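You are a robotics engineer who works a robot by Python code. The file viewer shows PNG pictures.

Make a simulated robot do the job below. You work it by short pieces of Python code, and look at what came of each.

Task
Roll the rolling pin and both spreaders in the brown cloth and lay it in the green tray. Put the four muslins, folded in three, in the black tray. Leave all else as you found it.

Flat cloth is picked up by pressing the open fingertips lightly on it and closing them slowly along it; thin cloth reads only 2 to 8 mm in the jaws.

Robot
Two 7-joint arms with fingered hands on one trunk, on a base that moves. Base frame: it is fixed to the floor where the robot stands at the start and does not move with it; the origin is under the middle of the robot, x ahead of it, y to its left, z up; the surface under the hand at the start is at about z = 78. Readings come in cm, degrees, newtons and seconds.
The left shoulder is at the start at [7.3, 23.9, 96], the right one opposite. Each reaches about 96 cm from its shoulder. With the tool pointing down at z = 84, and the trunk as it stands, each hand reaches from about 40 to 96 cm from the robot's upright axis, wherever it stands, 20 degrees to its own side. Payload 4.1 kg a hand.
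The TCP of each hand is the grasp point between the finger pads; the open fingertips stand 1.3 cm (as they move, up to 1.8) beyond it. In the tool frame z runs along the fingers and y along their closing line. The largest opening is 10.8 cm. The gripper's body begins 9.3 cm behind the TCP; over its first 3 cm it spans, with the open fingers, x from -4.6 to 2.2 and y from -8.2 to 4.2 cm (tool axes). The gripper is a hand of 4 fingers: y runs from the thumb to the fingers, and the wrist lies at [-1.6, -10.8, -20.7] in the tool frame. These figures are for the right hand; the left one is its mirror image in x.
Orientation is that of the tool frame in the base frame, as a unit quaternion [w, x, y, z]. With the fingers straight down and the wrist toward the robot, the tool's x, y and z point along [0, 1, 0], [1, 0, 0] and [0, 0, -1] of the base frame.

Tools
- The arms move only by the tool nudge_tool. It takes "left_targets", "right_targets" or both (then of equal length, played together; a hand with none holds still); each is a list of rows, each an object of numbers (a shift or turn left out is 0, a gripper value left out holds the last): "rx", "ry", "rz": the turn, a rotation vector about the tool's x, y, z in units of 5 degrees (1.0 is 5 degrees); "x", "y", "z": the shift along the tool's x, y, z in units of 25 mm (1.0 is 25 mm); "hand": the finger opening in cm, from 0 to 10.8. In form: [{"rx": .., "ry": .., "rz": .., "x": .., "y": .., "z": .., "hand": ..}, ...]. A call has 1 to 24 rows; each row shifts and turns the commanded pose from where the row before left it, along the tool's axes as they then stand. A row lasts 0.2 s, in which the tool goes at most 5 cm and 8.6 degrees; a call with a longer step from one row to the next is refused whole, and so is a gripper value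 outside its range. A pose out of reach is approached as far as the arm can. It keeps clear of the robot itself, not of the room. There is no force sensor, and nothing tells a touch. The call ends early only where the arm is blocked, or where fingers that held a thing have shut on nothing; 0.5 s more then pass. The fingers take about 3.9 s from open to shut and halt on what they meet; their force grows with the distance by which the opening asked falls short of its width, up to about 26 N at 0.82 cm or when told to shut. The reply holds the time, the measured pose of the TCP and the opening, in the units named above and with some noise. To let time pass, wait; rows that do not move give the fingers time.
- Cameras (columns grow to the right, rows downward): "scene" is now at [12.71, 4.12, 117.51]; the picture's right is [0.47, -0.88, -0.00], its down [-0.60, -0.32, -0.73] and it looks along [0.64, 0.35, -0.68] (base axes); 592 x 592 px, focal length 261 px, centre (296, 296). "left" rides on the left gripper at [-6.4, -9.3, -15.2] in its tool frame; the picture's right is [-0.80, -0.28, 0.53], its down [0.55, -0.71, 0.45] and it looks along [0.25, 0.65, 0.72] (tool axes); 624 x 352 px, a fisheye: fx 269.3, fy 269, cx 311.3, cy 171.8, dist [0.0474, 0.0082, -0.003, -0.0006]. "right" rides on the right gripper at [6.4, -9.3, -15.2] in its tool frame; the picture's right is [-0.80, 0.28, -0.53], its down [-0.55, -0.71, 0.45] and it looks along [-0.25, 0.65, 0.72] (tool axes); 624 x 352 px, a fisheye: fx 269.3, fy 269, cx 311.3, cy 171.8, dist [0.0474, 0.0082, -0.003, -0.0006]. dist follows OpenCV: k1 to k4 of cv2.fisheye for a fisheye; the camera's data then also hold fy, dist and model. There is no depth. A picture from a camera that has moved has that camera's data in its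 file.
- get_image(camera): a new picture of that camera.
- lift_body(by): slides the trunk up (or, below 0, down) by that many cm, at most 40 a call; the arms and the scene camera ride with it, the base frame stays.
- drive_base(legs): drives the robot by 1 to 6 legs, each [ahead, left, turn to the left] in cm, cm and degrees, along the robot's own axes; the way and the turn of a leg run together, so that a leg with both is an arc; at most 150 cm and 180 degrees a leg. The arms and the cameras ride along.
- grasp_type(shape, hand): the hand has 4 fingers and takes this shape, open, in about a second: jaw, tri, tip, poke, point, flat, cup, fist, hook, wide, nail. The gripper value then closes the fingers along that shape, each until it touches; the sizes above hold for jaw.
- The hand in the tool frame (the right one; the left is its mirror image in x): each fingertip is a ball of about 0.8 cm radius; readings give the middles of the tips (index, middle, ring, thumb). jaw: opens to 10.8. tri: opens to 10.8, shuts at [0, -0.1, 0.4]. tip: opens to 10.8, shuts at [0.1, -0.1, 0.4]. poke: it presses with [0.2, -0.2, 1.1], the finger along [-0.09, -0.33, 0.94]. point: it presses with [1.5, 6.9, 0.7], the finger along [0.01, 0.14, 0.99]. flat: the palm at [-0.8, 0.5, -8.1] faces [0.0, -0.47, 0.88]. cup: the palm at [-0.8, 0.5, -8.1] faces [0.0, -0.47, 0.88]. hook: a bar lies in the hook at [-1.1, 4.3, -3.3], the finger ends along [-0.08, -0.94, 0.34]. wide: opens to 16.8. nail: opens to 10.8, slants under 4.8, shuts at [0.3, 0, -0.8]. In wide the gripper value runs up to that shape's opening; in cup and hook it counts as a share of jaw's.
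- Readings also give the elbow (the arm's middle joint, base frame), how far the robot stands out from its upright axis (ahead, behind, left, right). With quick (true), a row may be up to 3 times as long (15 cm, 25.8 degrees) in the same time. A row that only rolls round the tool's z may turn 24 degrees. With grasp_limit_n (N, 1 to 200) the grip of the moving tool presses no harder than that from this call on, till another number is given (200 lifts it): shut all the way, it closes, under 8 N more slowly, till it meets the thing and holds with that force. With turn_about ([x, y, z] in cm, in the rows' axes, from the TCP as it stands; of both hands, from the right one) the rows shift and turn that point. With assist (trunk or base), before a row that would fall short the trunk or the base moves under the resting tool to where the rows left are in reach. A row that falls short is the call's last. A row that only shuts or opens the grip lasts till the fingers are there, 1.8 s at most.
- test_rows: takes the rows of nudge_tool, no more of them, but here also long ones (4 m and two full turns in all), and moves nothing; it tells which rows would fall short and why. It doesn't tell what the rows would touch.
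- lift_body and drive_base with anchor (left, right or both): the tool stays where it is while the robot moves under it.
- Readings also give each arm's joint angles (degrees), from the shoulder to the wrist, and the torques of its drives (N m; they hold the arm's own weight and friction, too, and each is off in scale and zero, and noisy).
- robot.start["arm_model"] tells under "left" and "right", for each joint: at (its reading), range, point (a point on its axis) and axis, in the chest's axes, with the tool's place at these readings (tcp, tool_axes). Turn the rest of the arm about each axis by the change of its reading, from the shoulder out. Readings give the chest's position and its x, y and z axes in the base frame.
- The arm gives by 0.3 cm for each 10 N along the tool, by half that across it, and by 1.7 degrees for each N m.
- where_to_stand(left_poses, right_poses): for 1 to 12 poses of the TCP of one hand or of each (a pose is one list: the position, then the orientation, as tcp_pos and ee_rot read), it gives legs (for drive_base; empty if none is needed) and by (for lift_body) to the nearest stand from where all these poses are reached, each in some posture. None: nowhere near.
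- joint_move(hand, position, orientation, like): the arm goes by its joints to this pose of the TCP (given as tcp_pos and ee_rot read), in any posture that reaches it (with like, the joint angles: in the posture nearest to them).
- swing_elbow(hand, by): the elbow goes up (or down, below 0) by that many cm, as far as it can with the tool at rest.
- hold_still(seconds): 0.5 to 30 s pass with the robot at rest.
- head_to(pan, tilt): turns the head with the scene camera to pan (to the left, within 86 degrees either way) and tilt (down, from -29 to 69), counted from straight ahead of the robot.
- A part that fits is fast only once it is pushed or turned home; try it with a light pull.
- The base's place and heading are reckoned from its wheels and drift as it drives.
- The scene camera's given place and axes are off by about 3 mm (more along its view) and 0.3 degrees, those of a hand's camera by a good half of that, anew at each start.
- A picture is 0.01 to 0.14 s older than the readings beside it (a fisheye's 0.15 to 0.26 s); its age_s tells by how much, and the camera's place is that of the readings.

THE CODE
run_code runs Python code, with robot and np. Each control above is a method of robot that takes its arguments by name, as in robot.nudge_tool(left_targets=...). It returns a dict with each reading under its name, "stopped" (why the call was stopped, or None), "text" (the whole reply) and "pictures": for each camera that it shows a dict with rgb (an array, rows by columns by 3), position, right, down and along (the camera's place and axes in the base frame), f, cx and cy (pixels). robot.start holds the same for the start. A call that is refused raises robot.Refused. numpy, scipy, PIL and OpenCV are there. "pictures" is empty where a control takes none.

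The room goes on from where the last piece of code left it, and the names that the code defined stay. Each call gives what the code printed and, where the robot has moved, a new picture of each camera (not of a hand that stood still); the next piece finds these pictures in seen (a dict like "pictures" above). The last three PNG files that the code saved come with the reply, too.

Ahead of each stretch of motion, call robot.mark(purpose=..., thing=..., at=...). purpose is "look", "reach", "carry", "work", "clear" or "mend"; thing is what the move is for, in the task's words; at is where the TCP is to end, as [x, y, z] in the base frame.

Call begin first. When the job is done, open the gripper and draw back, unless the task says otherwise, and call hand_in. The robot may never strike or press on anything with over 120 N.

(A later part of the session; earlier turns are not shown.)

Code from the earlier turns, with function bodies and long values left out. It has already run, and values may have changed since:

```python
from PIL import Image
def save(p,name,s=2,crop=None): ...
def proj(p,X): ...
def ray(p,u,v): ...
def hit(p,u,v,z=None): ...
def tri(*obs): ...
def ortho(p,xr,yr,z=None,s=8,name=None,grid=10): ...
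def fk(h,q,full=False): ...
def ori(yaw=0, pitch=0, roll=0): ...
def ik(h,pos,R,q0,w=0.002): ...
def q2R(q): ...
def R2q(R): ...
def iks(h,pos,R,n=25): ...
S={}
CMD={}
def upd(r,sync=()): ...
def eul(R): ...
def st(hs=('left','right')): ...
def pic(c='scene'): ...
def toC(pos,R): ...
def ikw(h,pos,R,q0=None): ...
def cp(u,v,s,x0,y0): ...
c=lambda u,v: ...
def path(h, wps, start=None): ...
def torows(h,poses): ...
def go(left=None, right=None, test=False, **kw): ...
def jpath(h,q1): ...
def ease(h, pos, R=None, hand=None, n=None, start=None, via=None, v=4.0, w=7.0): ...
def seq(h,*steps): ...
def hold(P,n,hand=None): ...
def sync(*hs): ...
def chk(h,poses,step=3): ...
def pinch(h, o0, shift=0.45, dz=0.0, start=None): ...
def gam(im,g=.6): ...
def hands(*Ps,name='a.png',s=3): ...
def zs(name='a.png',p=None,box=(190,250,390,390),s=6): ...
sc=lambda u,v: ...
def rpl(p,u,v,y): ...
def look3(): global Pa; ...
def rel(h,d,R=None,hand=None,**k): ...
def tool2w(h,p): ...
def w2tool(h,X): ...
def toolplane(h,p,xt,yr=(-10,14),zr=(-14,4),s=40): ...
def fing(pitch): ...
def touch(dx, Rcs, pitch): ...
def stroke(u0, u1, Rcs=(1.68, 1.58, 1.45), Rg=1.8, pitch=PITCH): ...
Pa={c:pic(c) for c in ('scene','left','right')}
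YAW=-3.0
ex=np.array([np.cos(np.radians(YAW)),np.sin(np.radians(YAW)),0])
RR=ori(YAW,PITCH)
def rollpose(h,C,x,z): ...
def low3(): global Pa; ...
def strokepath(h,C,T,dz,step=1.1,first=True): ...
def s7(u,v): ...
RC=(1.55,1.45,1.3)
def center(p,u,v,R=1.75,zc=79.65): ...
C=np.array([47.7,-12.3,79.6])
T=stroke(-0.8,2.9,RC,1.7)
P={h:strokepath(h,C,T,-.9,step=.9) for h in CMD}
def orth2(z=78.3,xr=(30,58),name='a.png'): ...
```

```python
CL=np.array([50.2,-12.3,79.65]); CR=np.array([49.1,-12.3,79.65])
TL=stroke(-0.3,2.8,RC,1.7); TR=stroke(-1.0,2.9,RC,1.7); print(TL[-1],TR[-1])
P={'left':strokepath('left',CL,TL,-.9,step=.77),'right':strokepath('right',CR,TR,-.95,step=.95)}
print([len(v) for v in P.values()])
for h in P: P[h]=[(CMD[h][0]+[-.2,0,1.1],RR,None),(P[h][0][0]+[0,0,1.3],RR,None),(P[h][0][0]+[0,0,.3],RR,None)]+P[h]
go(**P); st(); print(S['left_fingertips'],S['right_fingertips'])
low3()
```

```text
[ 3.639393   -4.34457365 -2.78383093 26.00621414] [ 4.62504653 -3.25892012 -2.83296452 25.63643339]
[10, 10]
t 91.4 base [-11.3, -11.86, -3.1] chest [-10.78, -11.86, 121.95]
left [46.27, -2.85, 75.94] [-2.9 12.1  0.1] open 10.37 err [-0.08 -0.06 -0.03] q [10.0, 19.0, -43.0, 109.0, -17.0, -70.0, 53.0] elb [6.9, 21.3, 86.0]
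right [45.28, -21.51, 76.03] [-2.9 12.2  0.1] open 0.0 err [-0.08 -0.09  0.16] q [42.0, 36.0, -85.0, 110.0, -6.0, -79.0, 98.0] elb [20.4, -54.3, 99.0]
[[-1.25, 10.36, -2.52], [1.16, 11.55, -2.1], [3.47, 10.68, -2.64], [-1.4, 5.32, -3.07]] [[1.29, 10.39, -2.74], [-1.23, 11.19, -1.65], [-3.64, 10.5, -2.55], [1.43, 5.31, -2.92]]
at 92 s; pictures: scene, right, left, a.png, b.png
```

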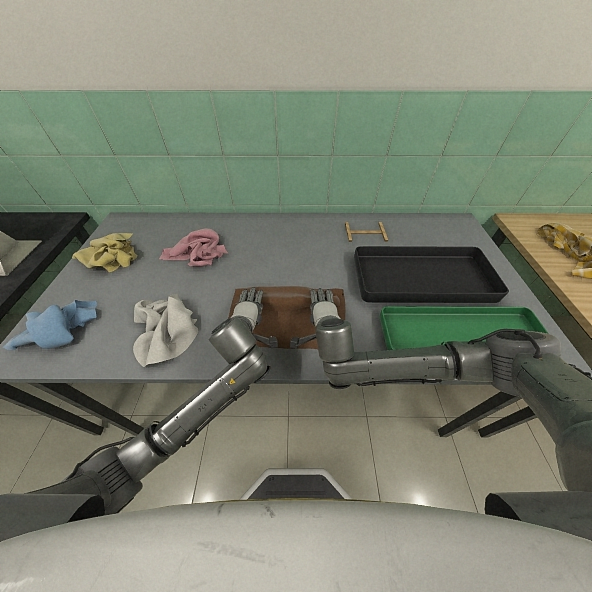

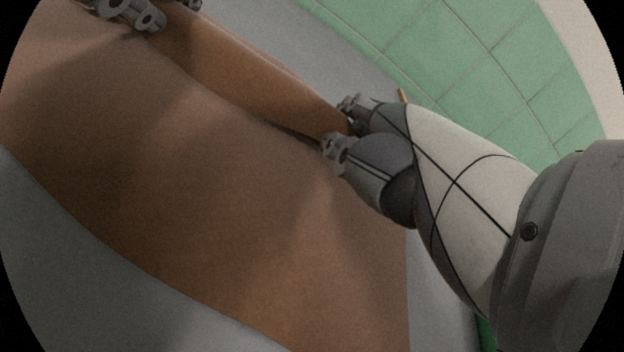

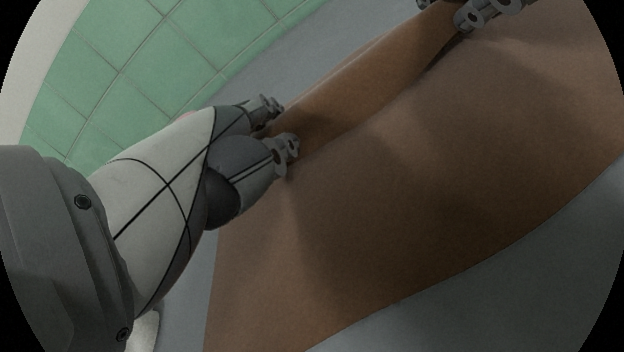

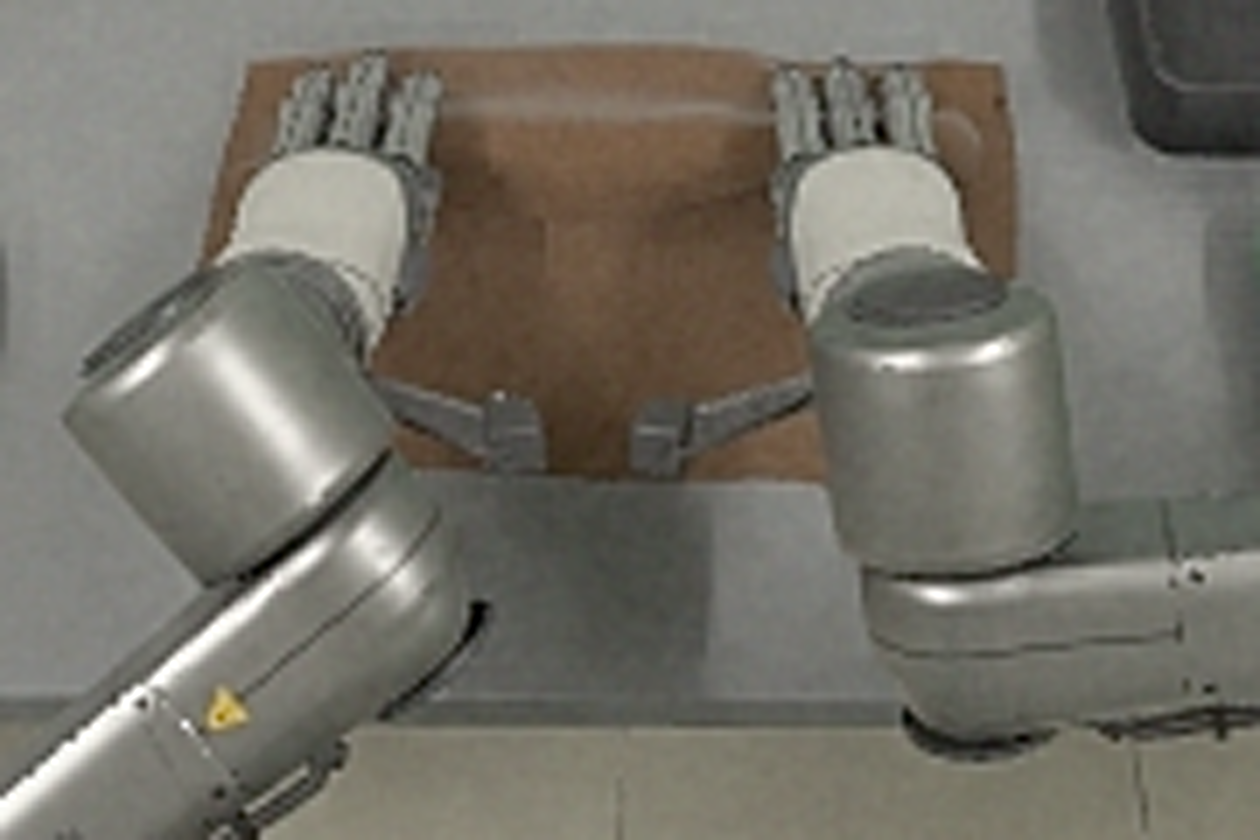

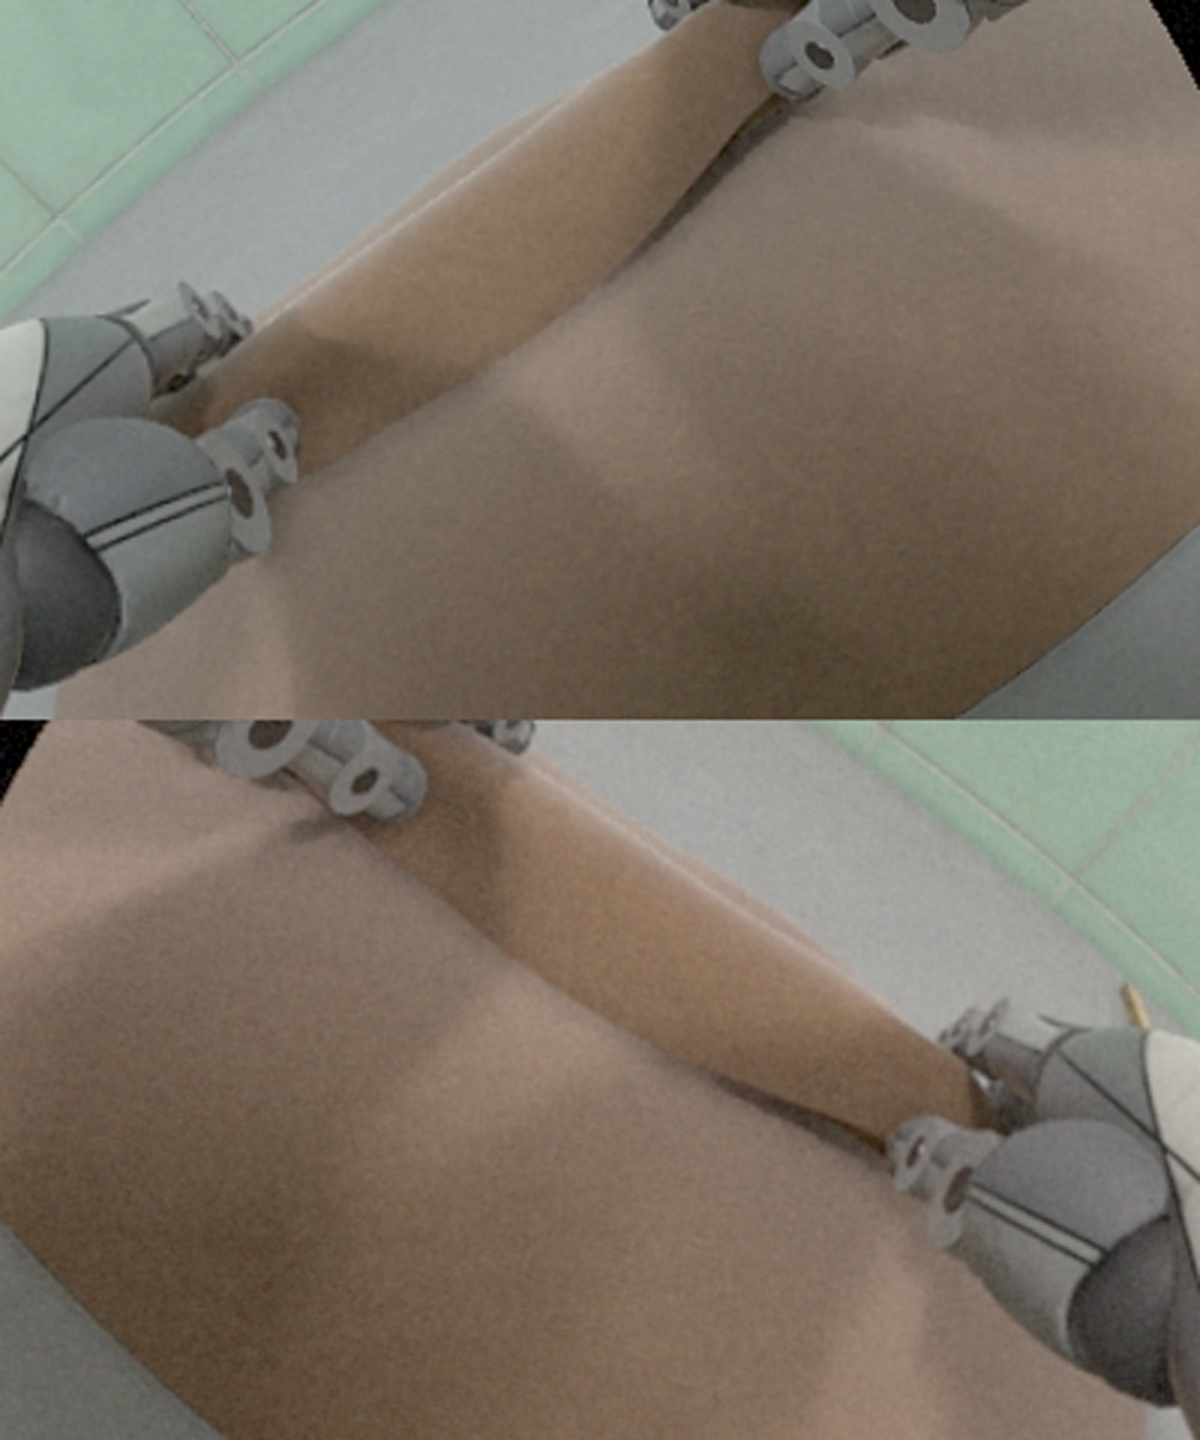

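```python
print([hit(Pa['scene'],*s7(u,v),z).round(1) for u,v,z in ((470,106,81.2),(600,106,81.3),(750,113,81.2),(600,45,80.3),(600,216,78.3),(600,481,78.1))])
C=np.array([53.5,-12.6,79.65])
T=stroke(2.4,-1.0,RC,1.7); print(T[[0,-1]])
robot.mark(purpose='work',thing='roll the brown cloth',at=rollpose('left',C,T[-1,1],T[-1,2]).round(1).tolist())
P={h:strokepath(h,C,T,-.85,step=.9) for h in CMD}
go(**{h:P[h][:6] for h in CMD}); st(); print(S['left_fingertips'],S['right_fingertips'])
low3()
```

```text
[array([53.9, -6.1, 81.2]), array([ 53.5, -11.9,  81.3]), array([ 52.9, -18.4,  81.2]), array([ 58. , -11.9,  80.3]), array([ 49.8, -11.7,  78.3]), array([ 36.9, -11.3,  78.1])]
[[  0.          -8.38396665  -2.58769418  26.46082049]
 [ -4.01902935 -15.802996    -2.32131962 -26.38779996]]
t 93.7 base [-11.29, -11.86, -3.1] chest [-10.81, -11.86, 121.96]
left [41.53, -2.69, 76.66] [-3.  12.5  0.2] open 0.0 err [-0.05 -0.03  0.01] q [5.0, 20.0, -45.0, 116.0, -21.0, -73.0, 53.0] elb [3.2, 22.2, 85.5]
right [40.56, -21.34, 76.78] [-2.9 12.2  0.1] open 0.0 err [-0.04 -0.1   0.13] q [39.0, 37.0, -87.0, 117.0, -10.0, -85.0, 99.0] elb [18.7, -55.1, 98.0]
[[-1.26, 10.53, -2.72], [1.25, 11.45, -2.24], [3.47, 10.68, -2.64], [-1.39, 5.45, -2.95]] [[1.32, 10.53, -2.78], [-1.05, 11.52, -2.18], [-3.64, 10.5, -2.55], [1.38, 5.43, -3.01]]
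at 94 s; pictures: scene, right, left, a.png, b.png
```

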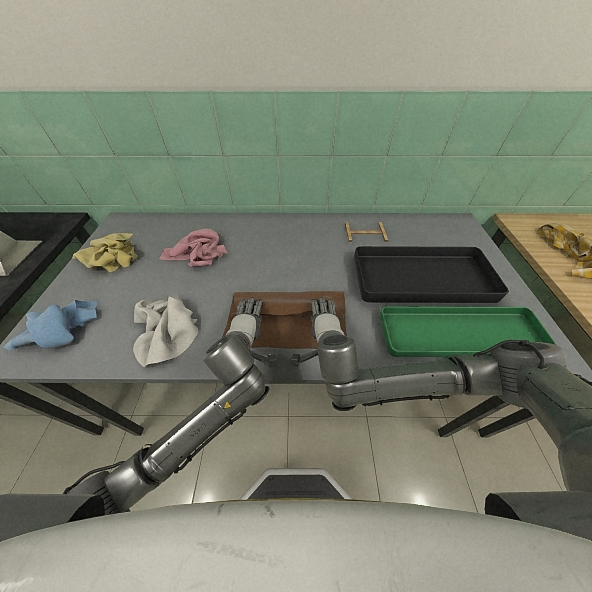

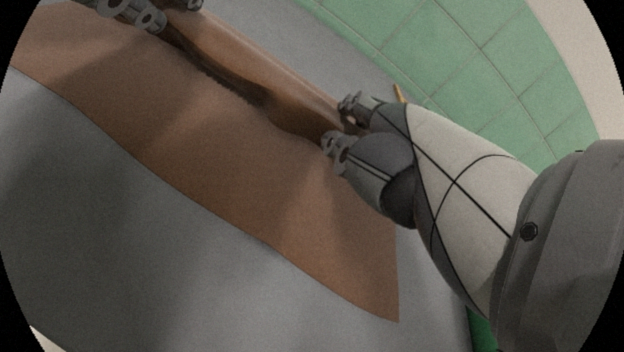

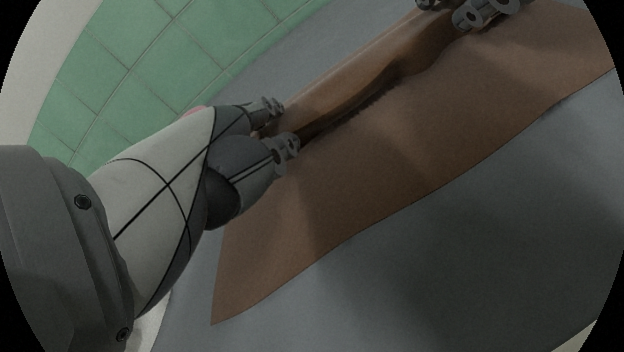

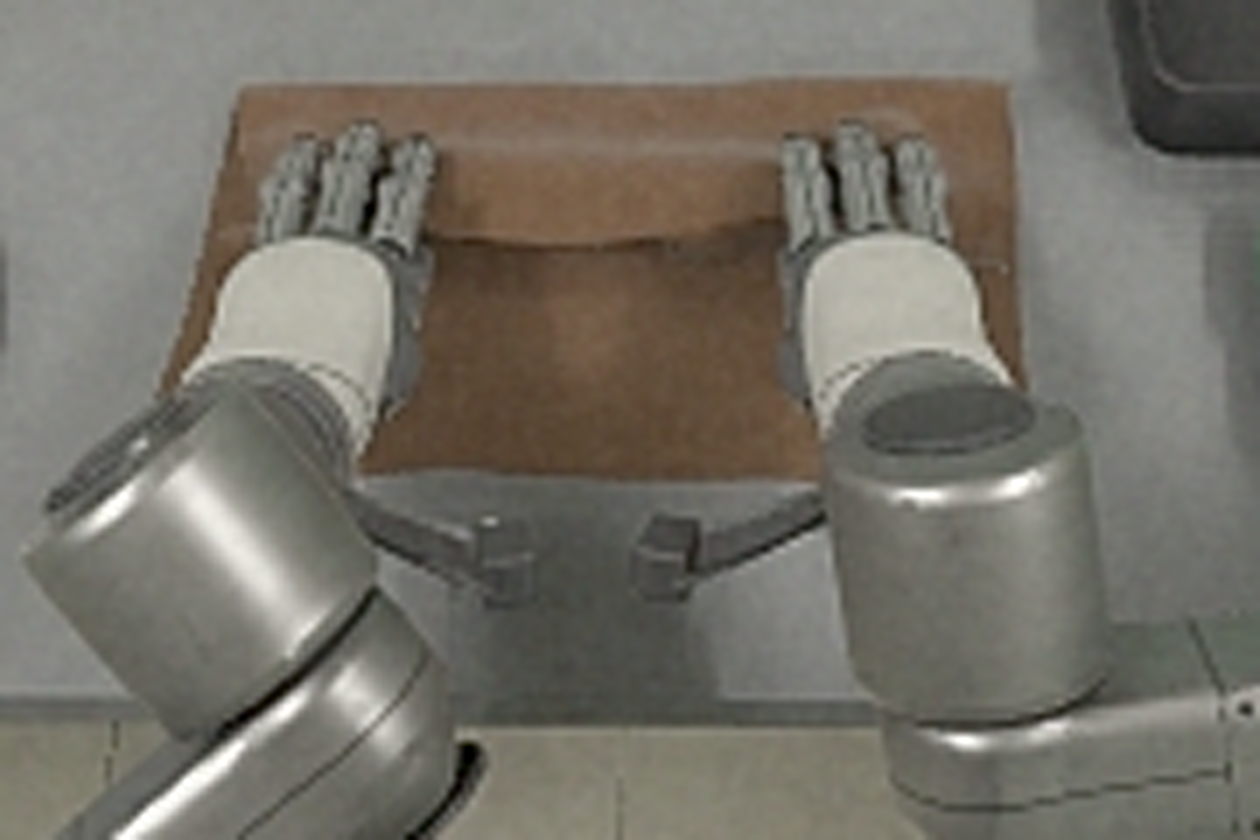

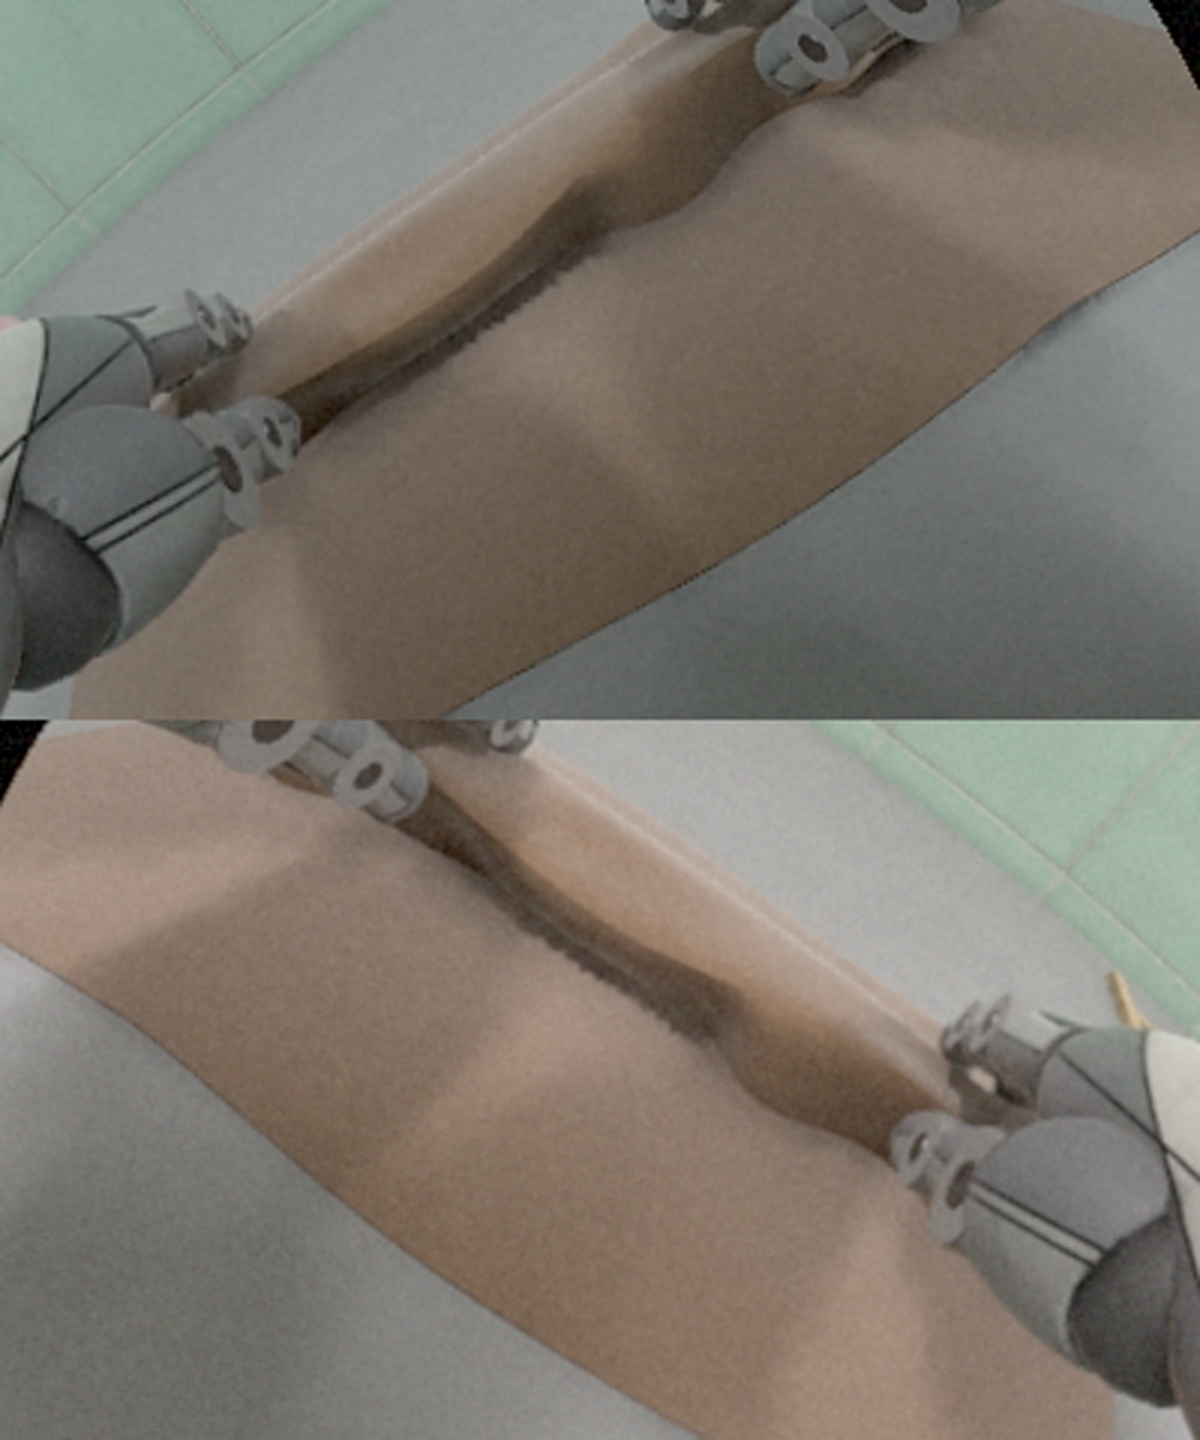

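```python
go(**{h:P[h][6:] for h in CMD}); st()
low3()
```

```text
t 95.5 base [-11.29, -11.86, -3.1] chest [-10.89, -11.86, 122.0]
left [38.14, -2.54, 76.59] [-3.  12.7  0.2] open 10.37 err [-0.07 -0.05  0.11] q [0.0, 20.0, -47.0, 120.0, -25.0, -73.0, 53.0] elb [0.2, 22.6, 85.3]
right [37.15, -21.17, 76.75] [-2.9 12.7 -0. ] open 10.37 err [-0.08 -0.11  0.27] q [37.0, 37.0, -89.0, 120.0, -13.0, -89.0, 100.0] elb [17.3, -55.3, 97.0]
at 96 s; pictures: scene, right, left, a.png, b.png
```

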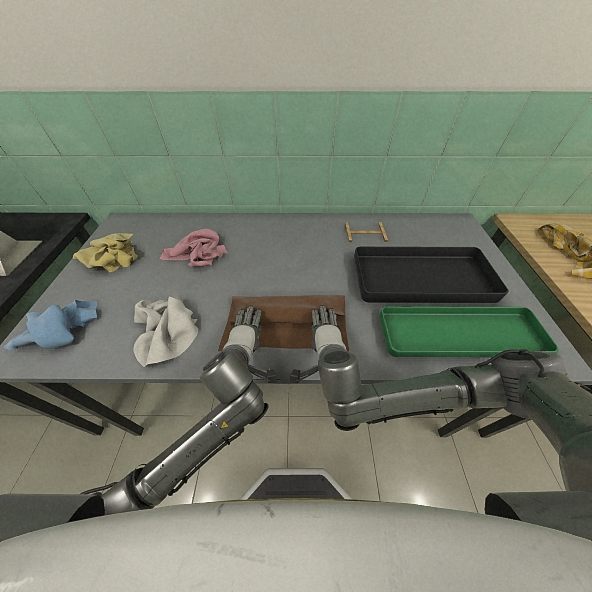

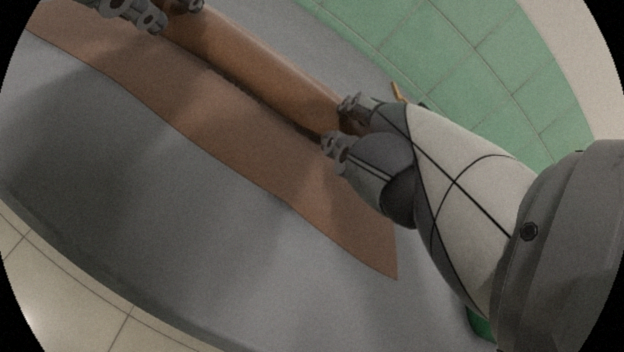

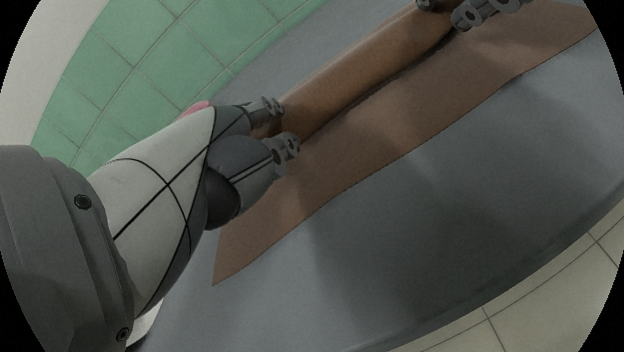

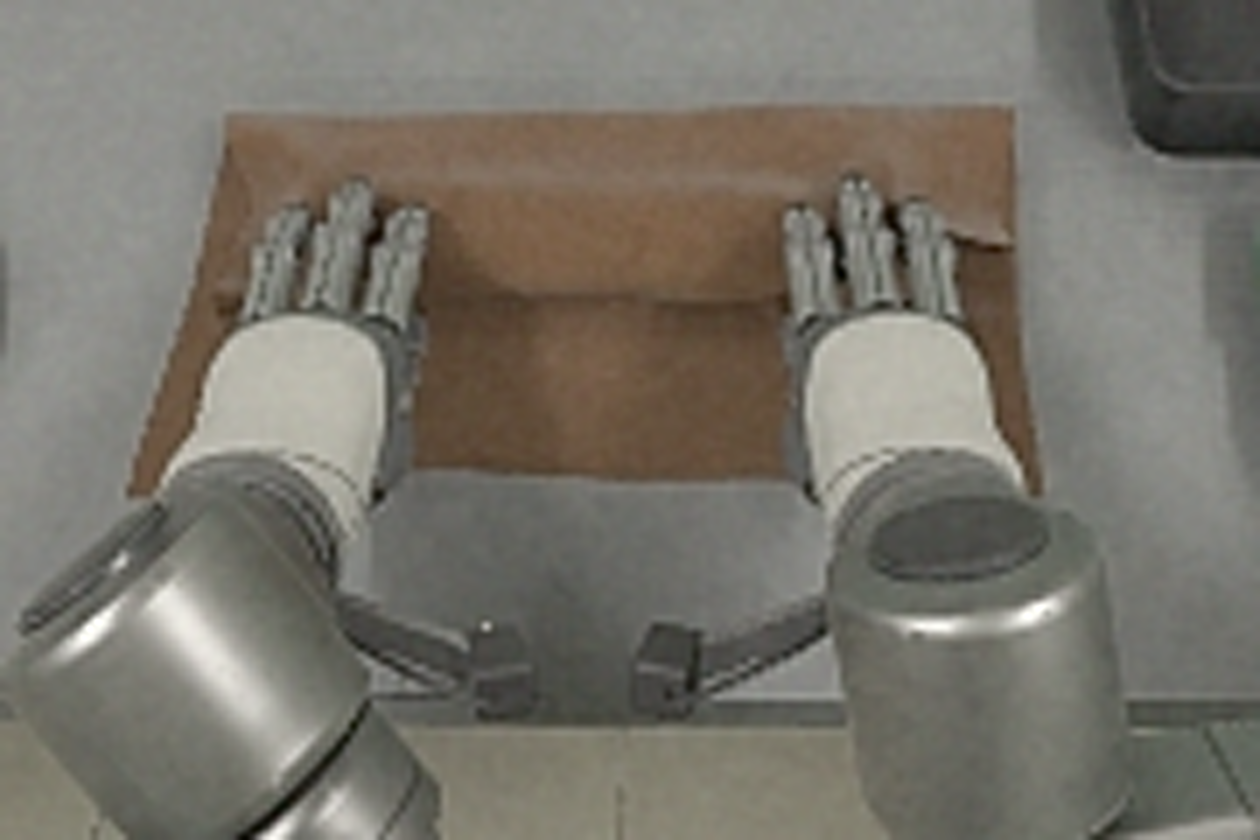

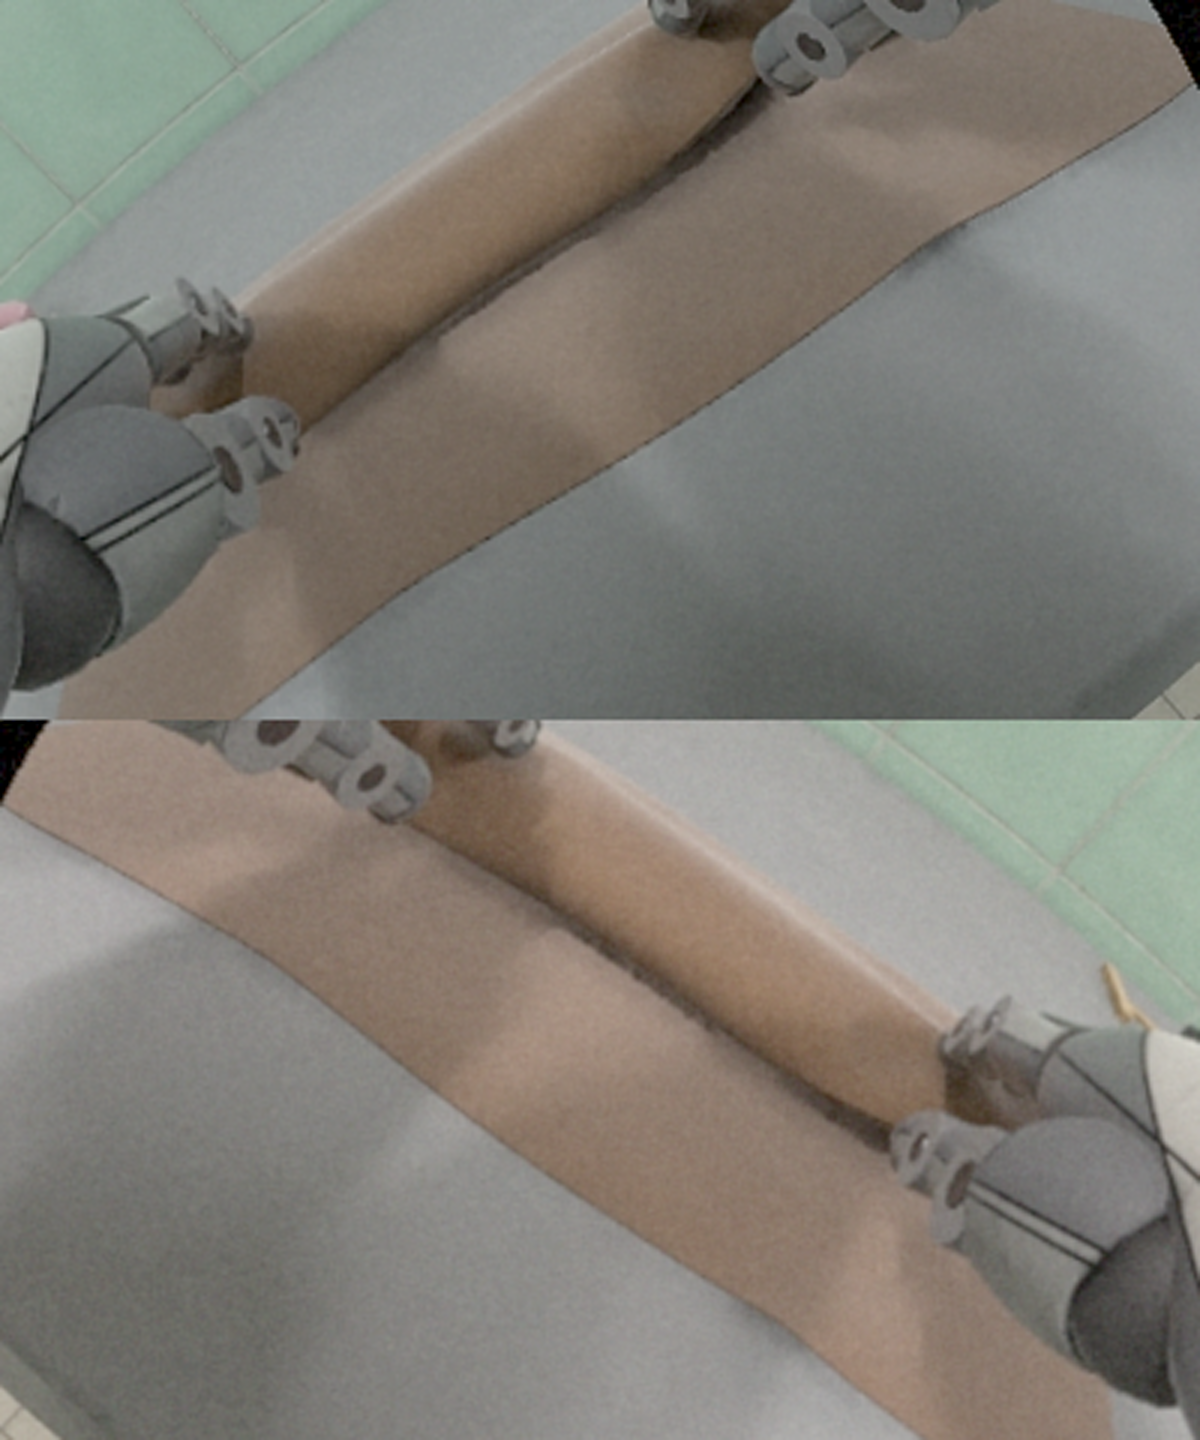

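```python
robot.mark(purpose='reach',thing='the roll',at=[49.7,-3,85.5])
go(**{h:ease(h,rollpose(h,(49.0,-12.5,86),0,0),ori(YAW,-5),via=[CMD[h][0]+[-.5,0,7]],n=7) for h in CMD})
upd(robot.grasp_type(shape='jaw',hand='left')); upd(robot.grasp_type(shape='jaw',hand='right')); st()
for h in CMD:
    for pt in (-22,-8,45): print(h,pt,ikw(h,rollpose(h,(49.7,-12.5,80),0,0),ori(YAW,pt)))
Pa={c:pic(c) for c in ('scene','left','right')}
orth2(79.3,(32,60)); zs('b.png')
```

```text
t 100.5 base [-11.3, -11.86, -3.1] chest [-10.63, -11.88, 121.9]
left [49.46, -3.3, 85.97] [-2.8 -5.2  0. ] open 10.51 err [-0.03 -0.09 -0.03] q [27.0, 15.0, -32.0, 112.0, 7.0, -101.0, 42.0] elb [18.1, 17.1, 89.8]
right [48.45, -21.84, 85.95] [-2.9 -5.  -0.1] open 10.43 err [-0.06 -0.05 -0.05] q [54.0, 38.0, -71.0, 115.0, 30.0, -86.0, 85.0] elb [25.7, -54.3, 106.0]
left -22 (array([  31.4,   12.3,  -28.6,   95.7,   18.3, -102.7,   39.1]), np.float64(0.0), array([21., 15., 91.]))
left -8 (array([ 25. ,  14.6, -33. , 103.9,   7.7, -92.7,  41.9]), np.float64(0.0), array([17., 17., 89.]))
left 45 (array([ 14.8,  30.3, -57.5,  97.4, -58.5, -56.5,  97.2]), np.float64(0.0), array([10., 27., 89.]))
right -22 (array([ 54.3,  33. , -68.8,  98.8,  47.4, -82.7,  74.3]), np.float64(0.0), array([ 27., -51., 105.]))
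right -8 (array([ 51.1,  35.4, -73.5, 106.2,  29.2, -80.1,  83. ]), np.float64(0.0), array([ 25., -53., 104.]))
right 45 (array([ 44.7,  33.7, -97.1,  97.5, -39.9, -85.1, 118. ]), np.float64(0.0), array([ 22., -53.,  99.]))
at 101 s; pictures: scene, right, left, a.png, b.png
```

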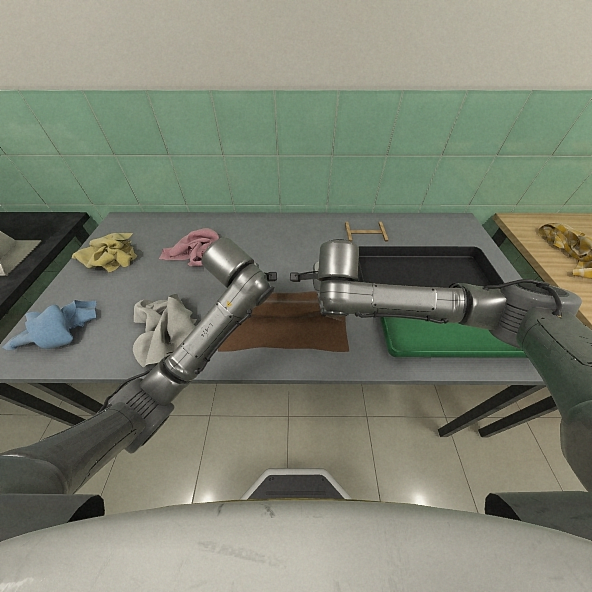

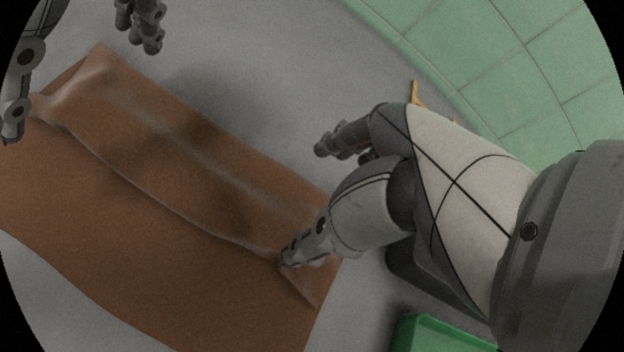

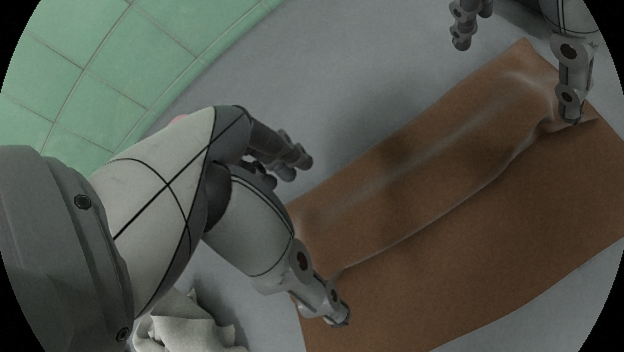

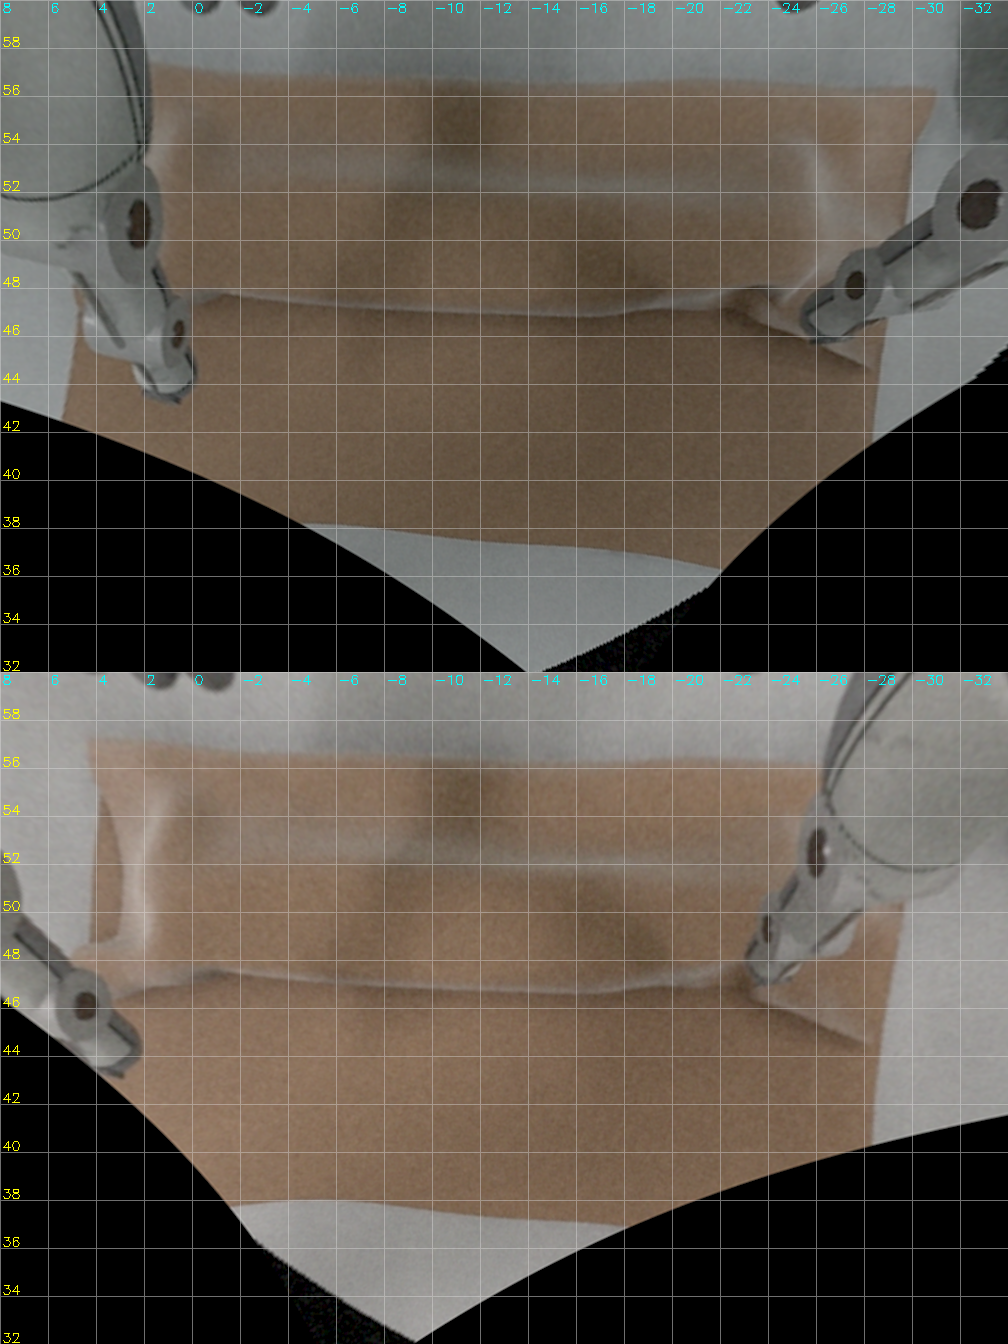

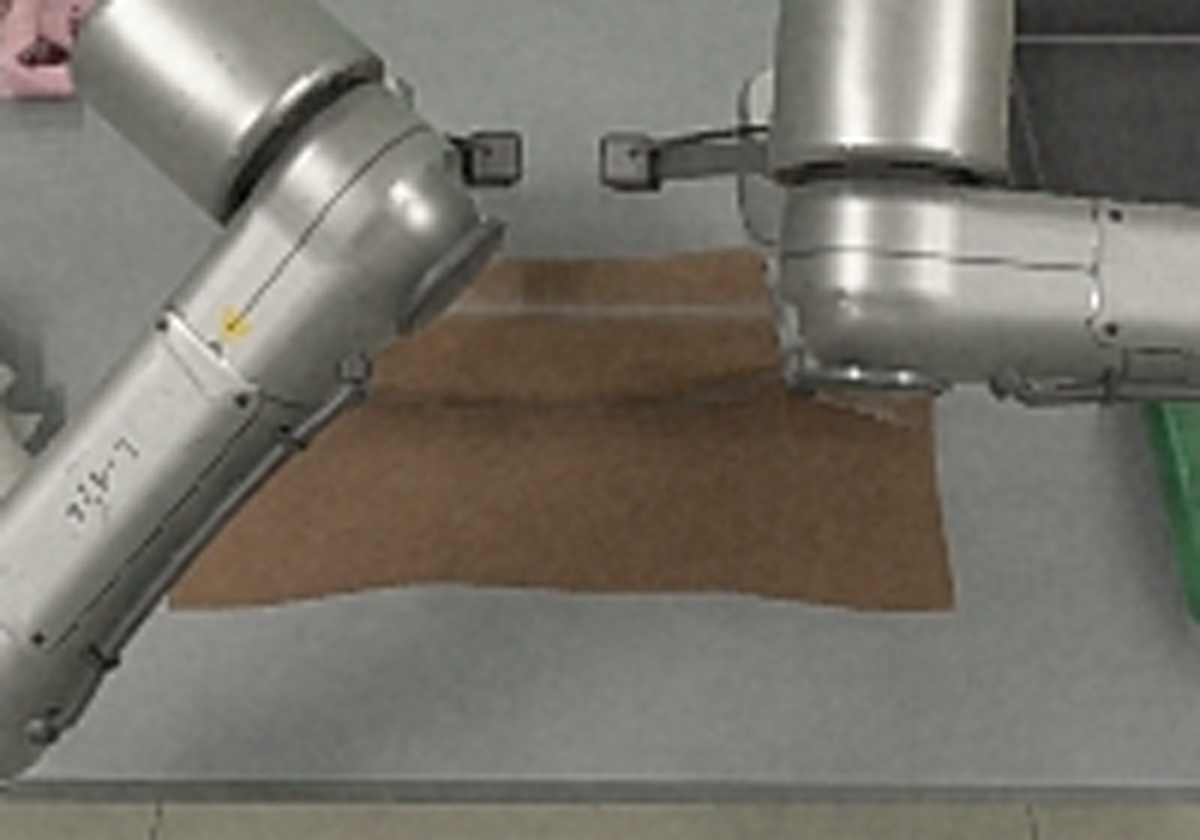

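```python
print([hit(Pa['scene'],*sc(600,v),z).round(1) for v,z in ((311,81.3),(256,80.0),(405,78.6),(592,78.1))])
C=np.array([51.8,-12.6,0])
def gripz(o,pt,zf=78.95):  # TCP height that keeps the finger-tip centres at zf
    a=np.radians(pt); return zf-((o+1.6)/2*np.sin(a)-0.48*np.cos(a))
robot.mark(purpose='work',thing='squeeze the roll',at=rollpose('left',C,0,80.3).round(1).tolist())
M={}
for h in CMD:
    p=rollpose(h,C,-.1,gripz(10.6,-10)); P=ease(h,p,ori(YAW,-10),10.6,via=[p+[0,0,4]],n=5)
    for i in range(1,11):
        o=10.6-.55*i; pt=-10-.8*i
        P.append((rollpose(h,C,-.1+.03*i,gripz(o+.5,pt)),ori(YAW,pt),o))
    P.append((rollpose(h,C,.2,gripz(4.6,-18)),ori(YAW,-18),0)); M[h]=hold(P,2,0)
go(**M,grasp_limit_n=14); st(); print(S['left_fingertips'],S['right_fingertips'])
look3()
```

```text
[array([ 50.8, -13.1,  81.3]), array([ 55.5, -13.2,  80. ]), array([ 47. , -12.9,  78.6]), array([ 36.9, -12.5,  78.1])]
t 104.6 base [-11.29, -11.86, -3.1] chest [-10.58, -11.88, 121.99]
left [52.43, -3.42, 80.34] [ -2.9 -18.2  -0.1] open 3.82 err [-0.06 -0.1  -0.02] q [32.0, 13.0, -30.0, 95.0, 17.0, -99.0, 40.0] elb [21.3, 15.4, 91.8]
right [51.49, -21.99, 80.39] [ -3.  -17.9   0. ] open 3.86 err [-0.02 -0.09  0.03] q [56.0, 34.0, -70.0, 98.0, 44.0, -80.0, 75.0] elb [27.2, -51.2, 105.8]
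[[-0.95, 2.24, 0.51], [1.0, 2.25, 0.44], [2.83, 1.98, 0.02], [0.32, -3.59, 0.34]] [[0.78, 2.14, 0.46], [-0.97, 2.17, 0.42], [-2.76, 2.03, 0.0], [-0.46, -3.51, 0.27]]
at 105 s; pictures: scene, right, left, a.png, b.png, c.png
```

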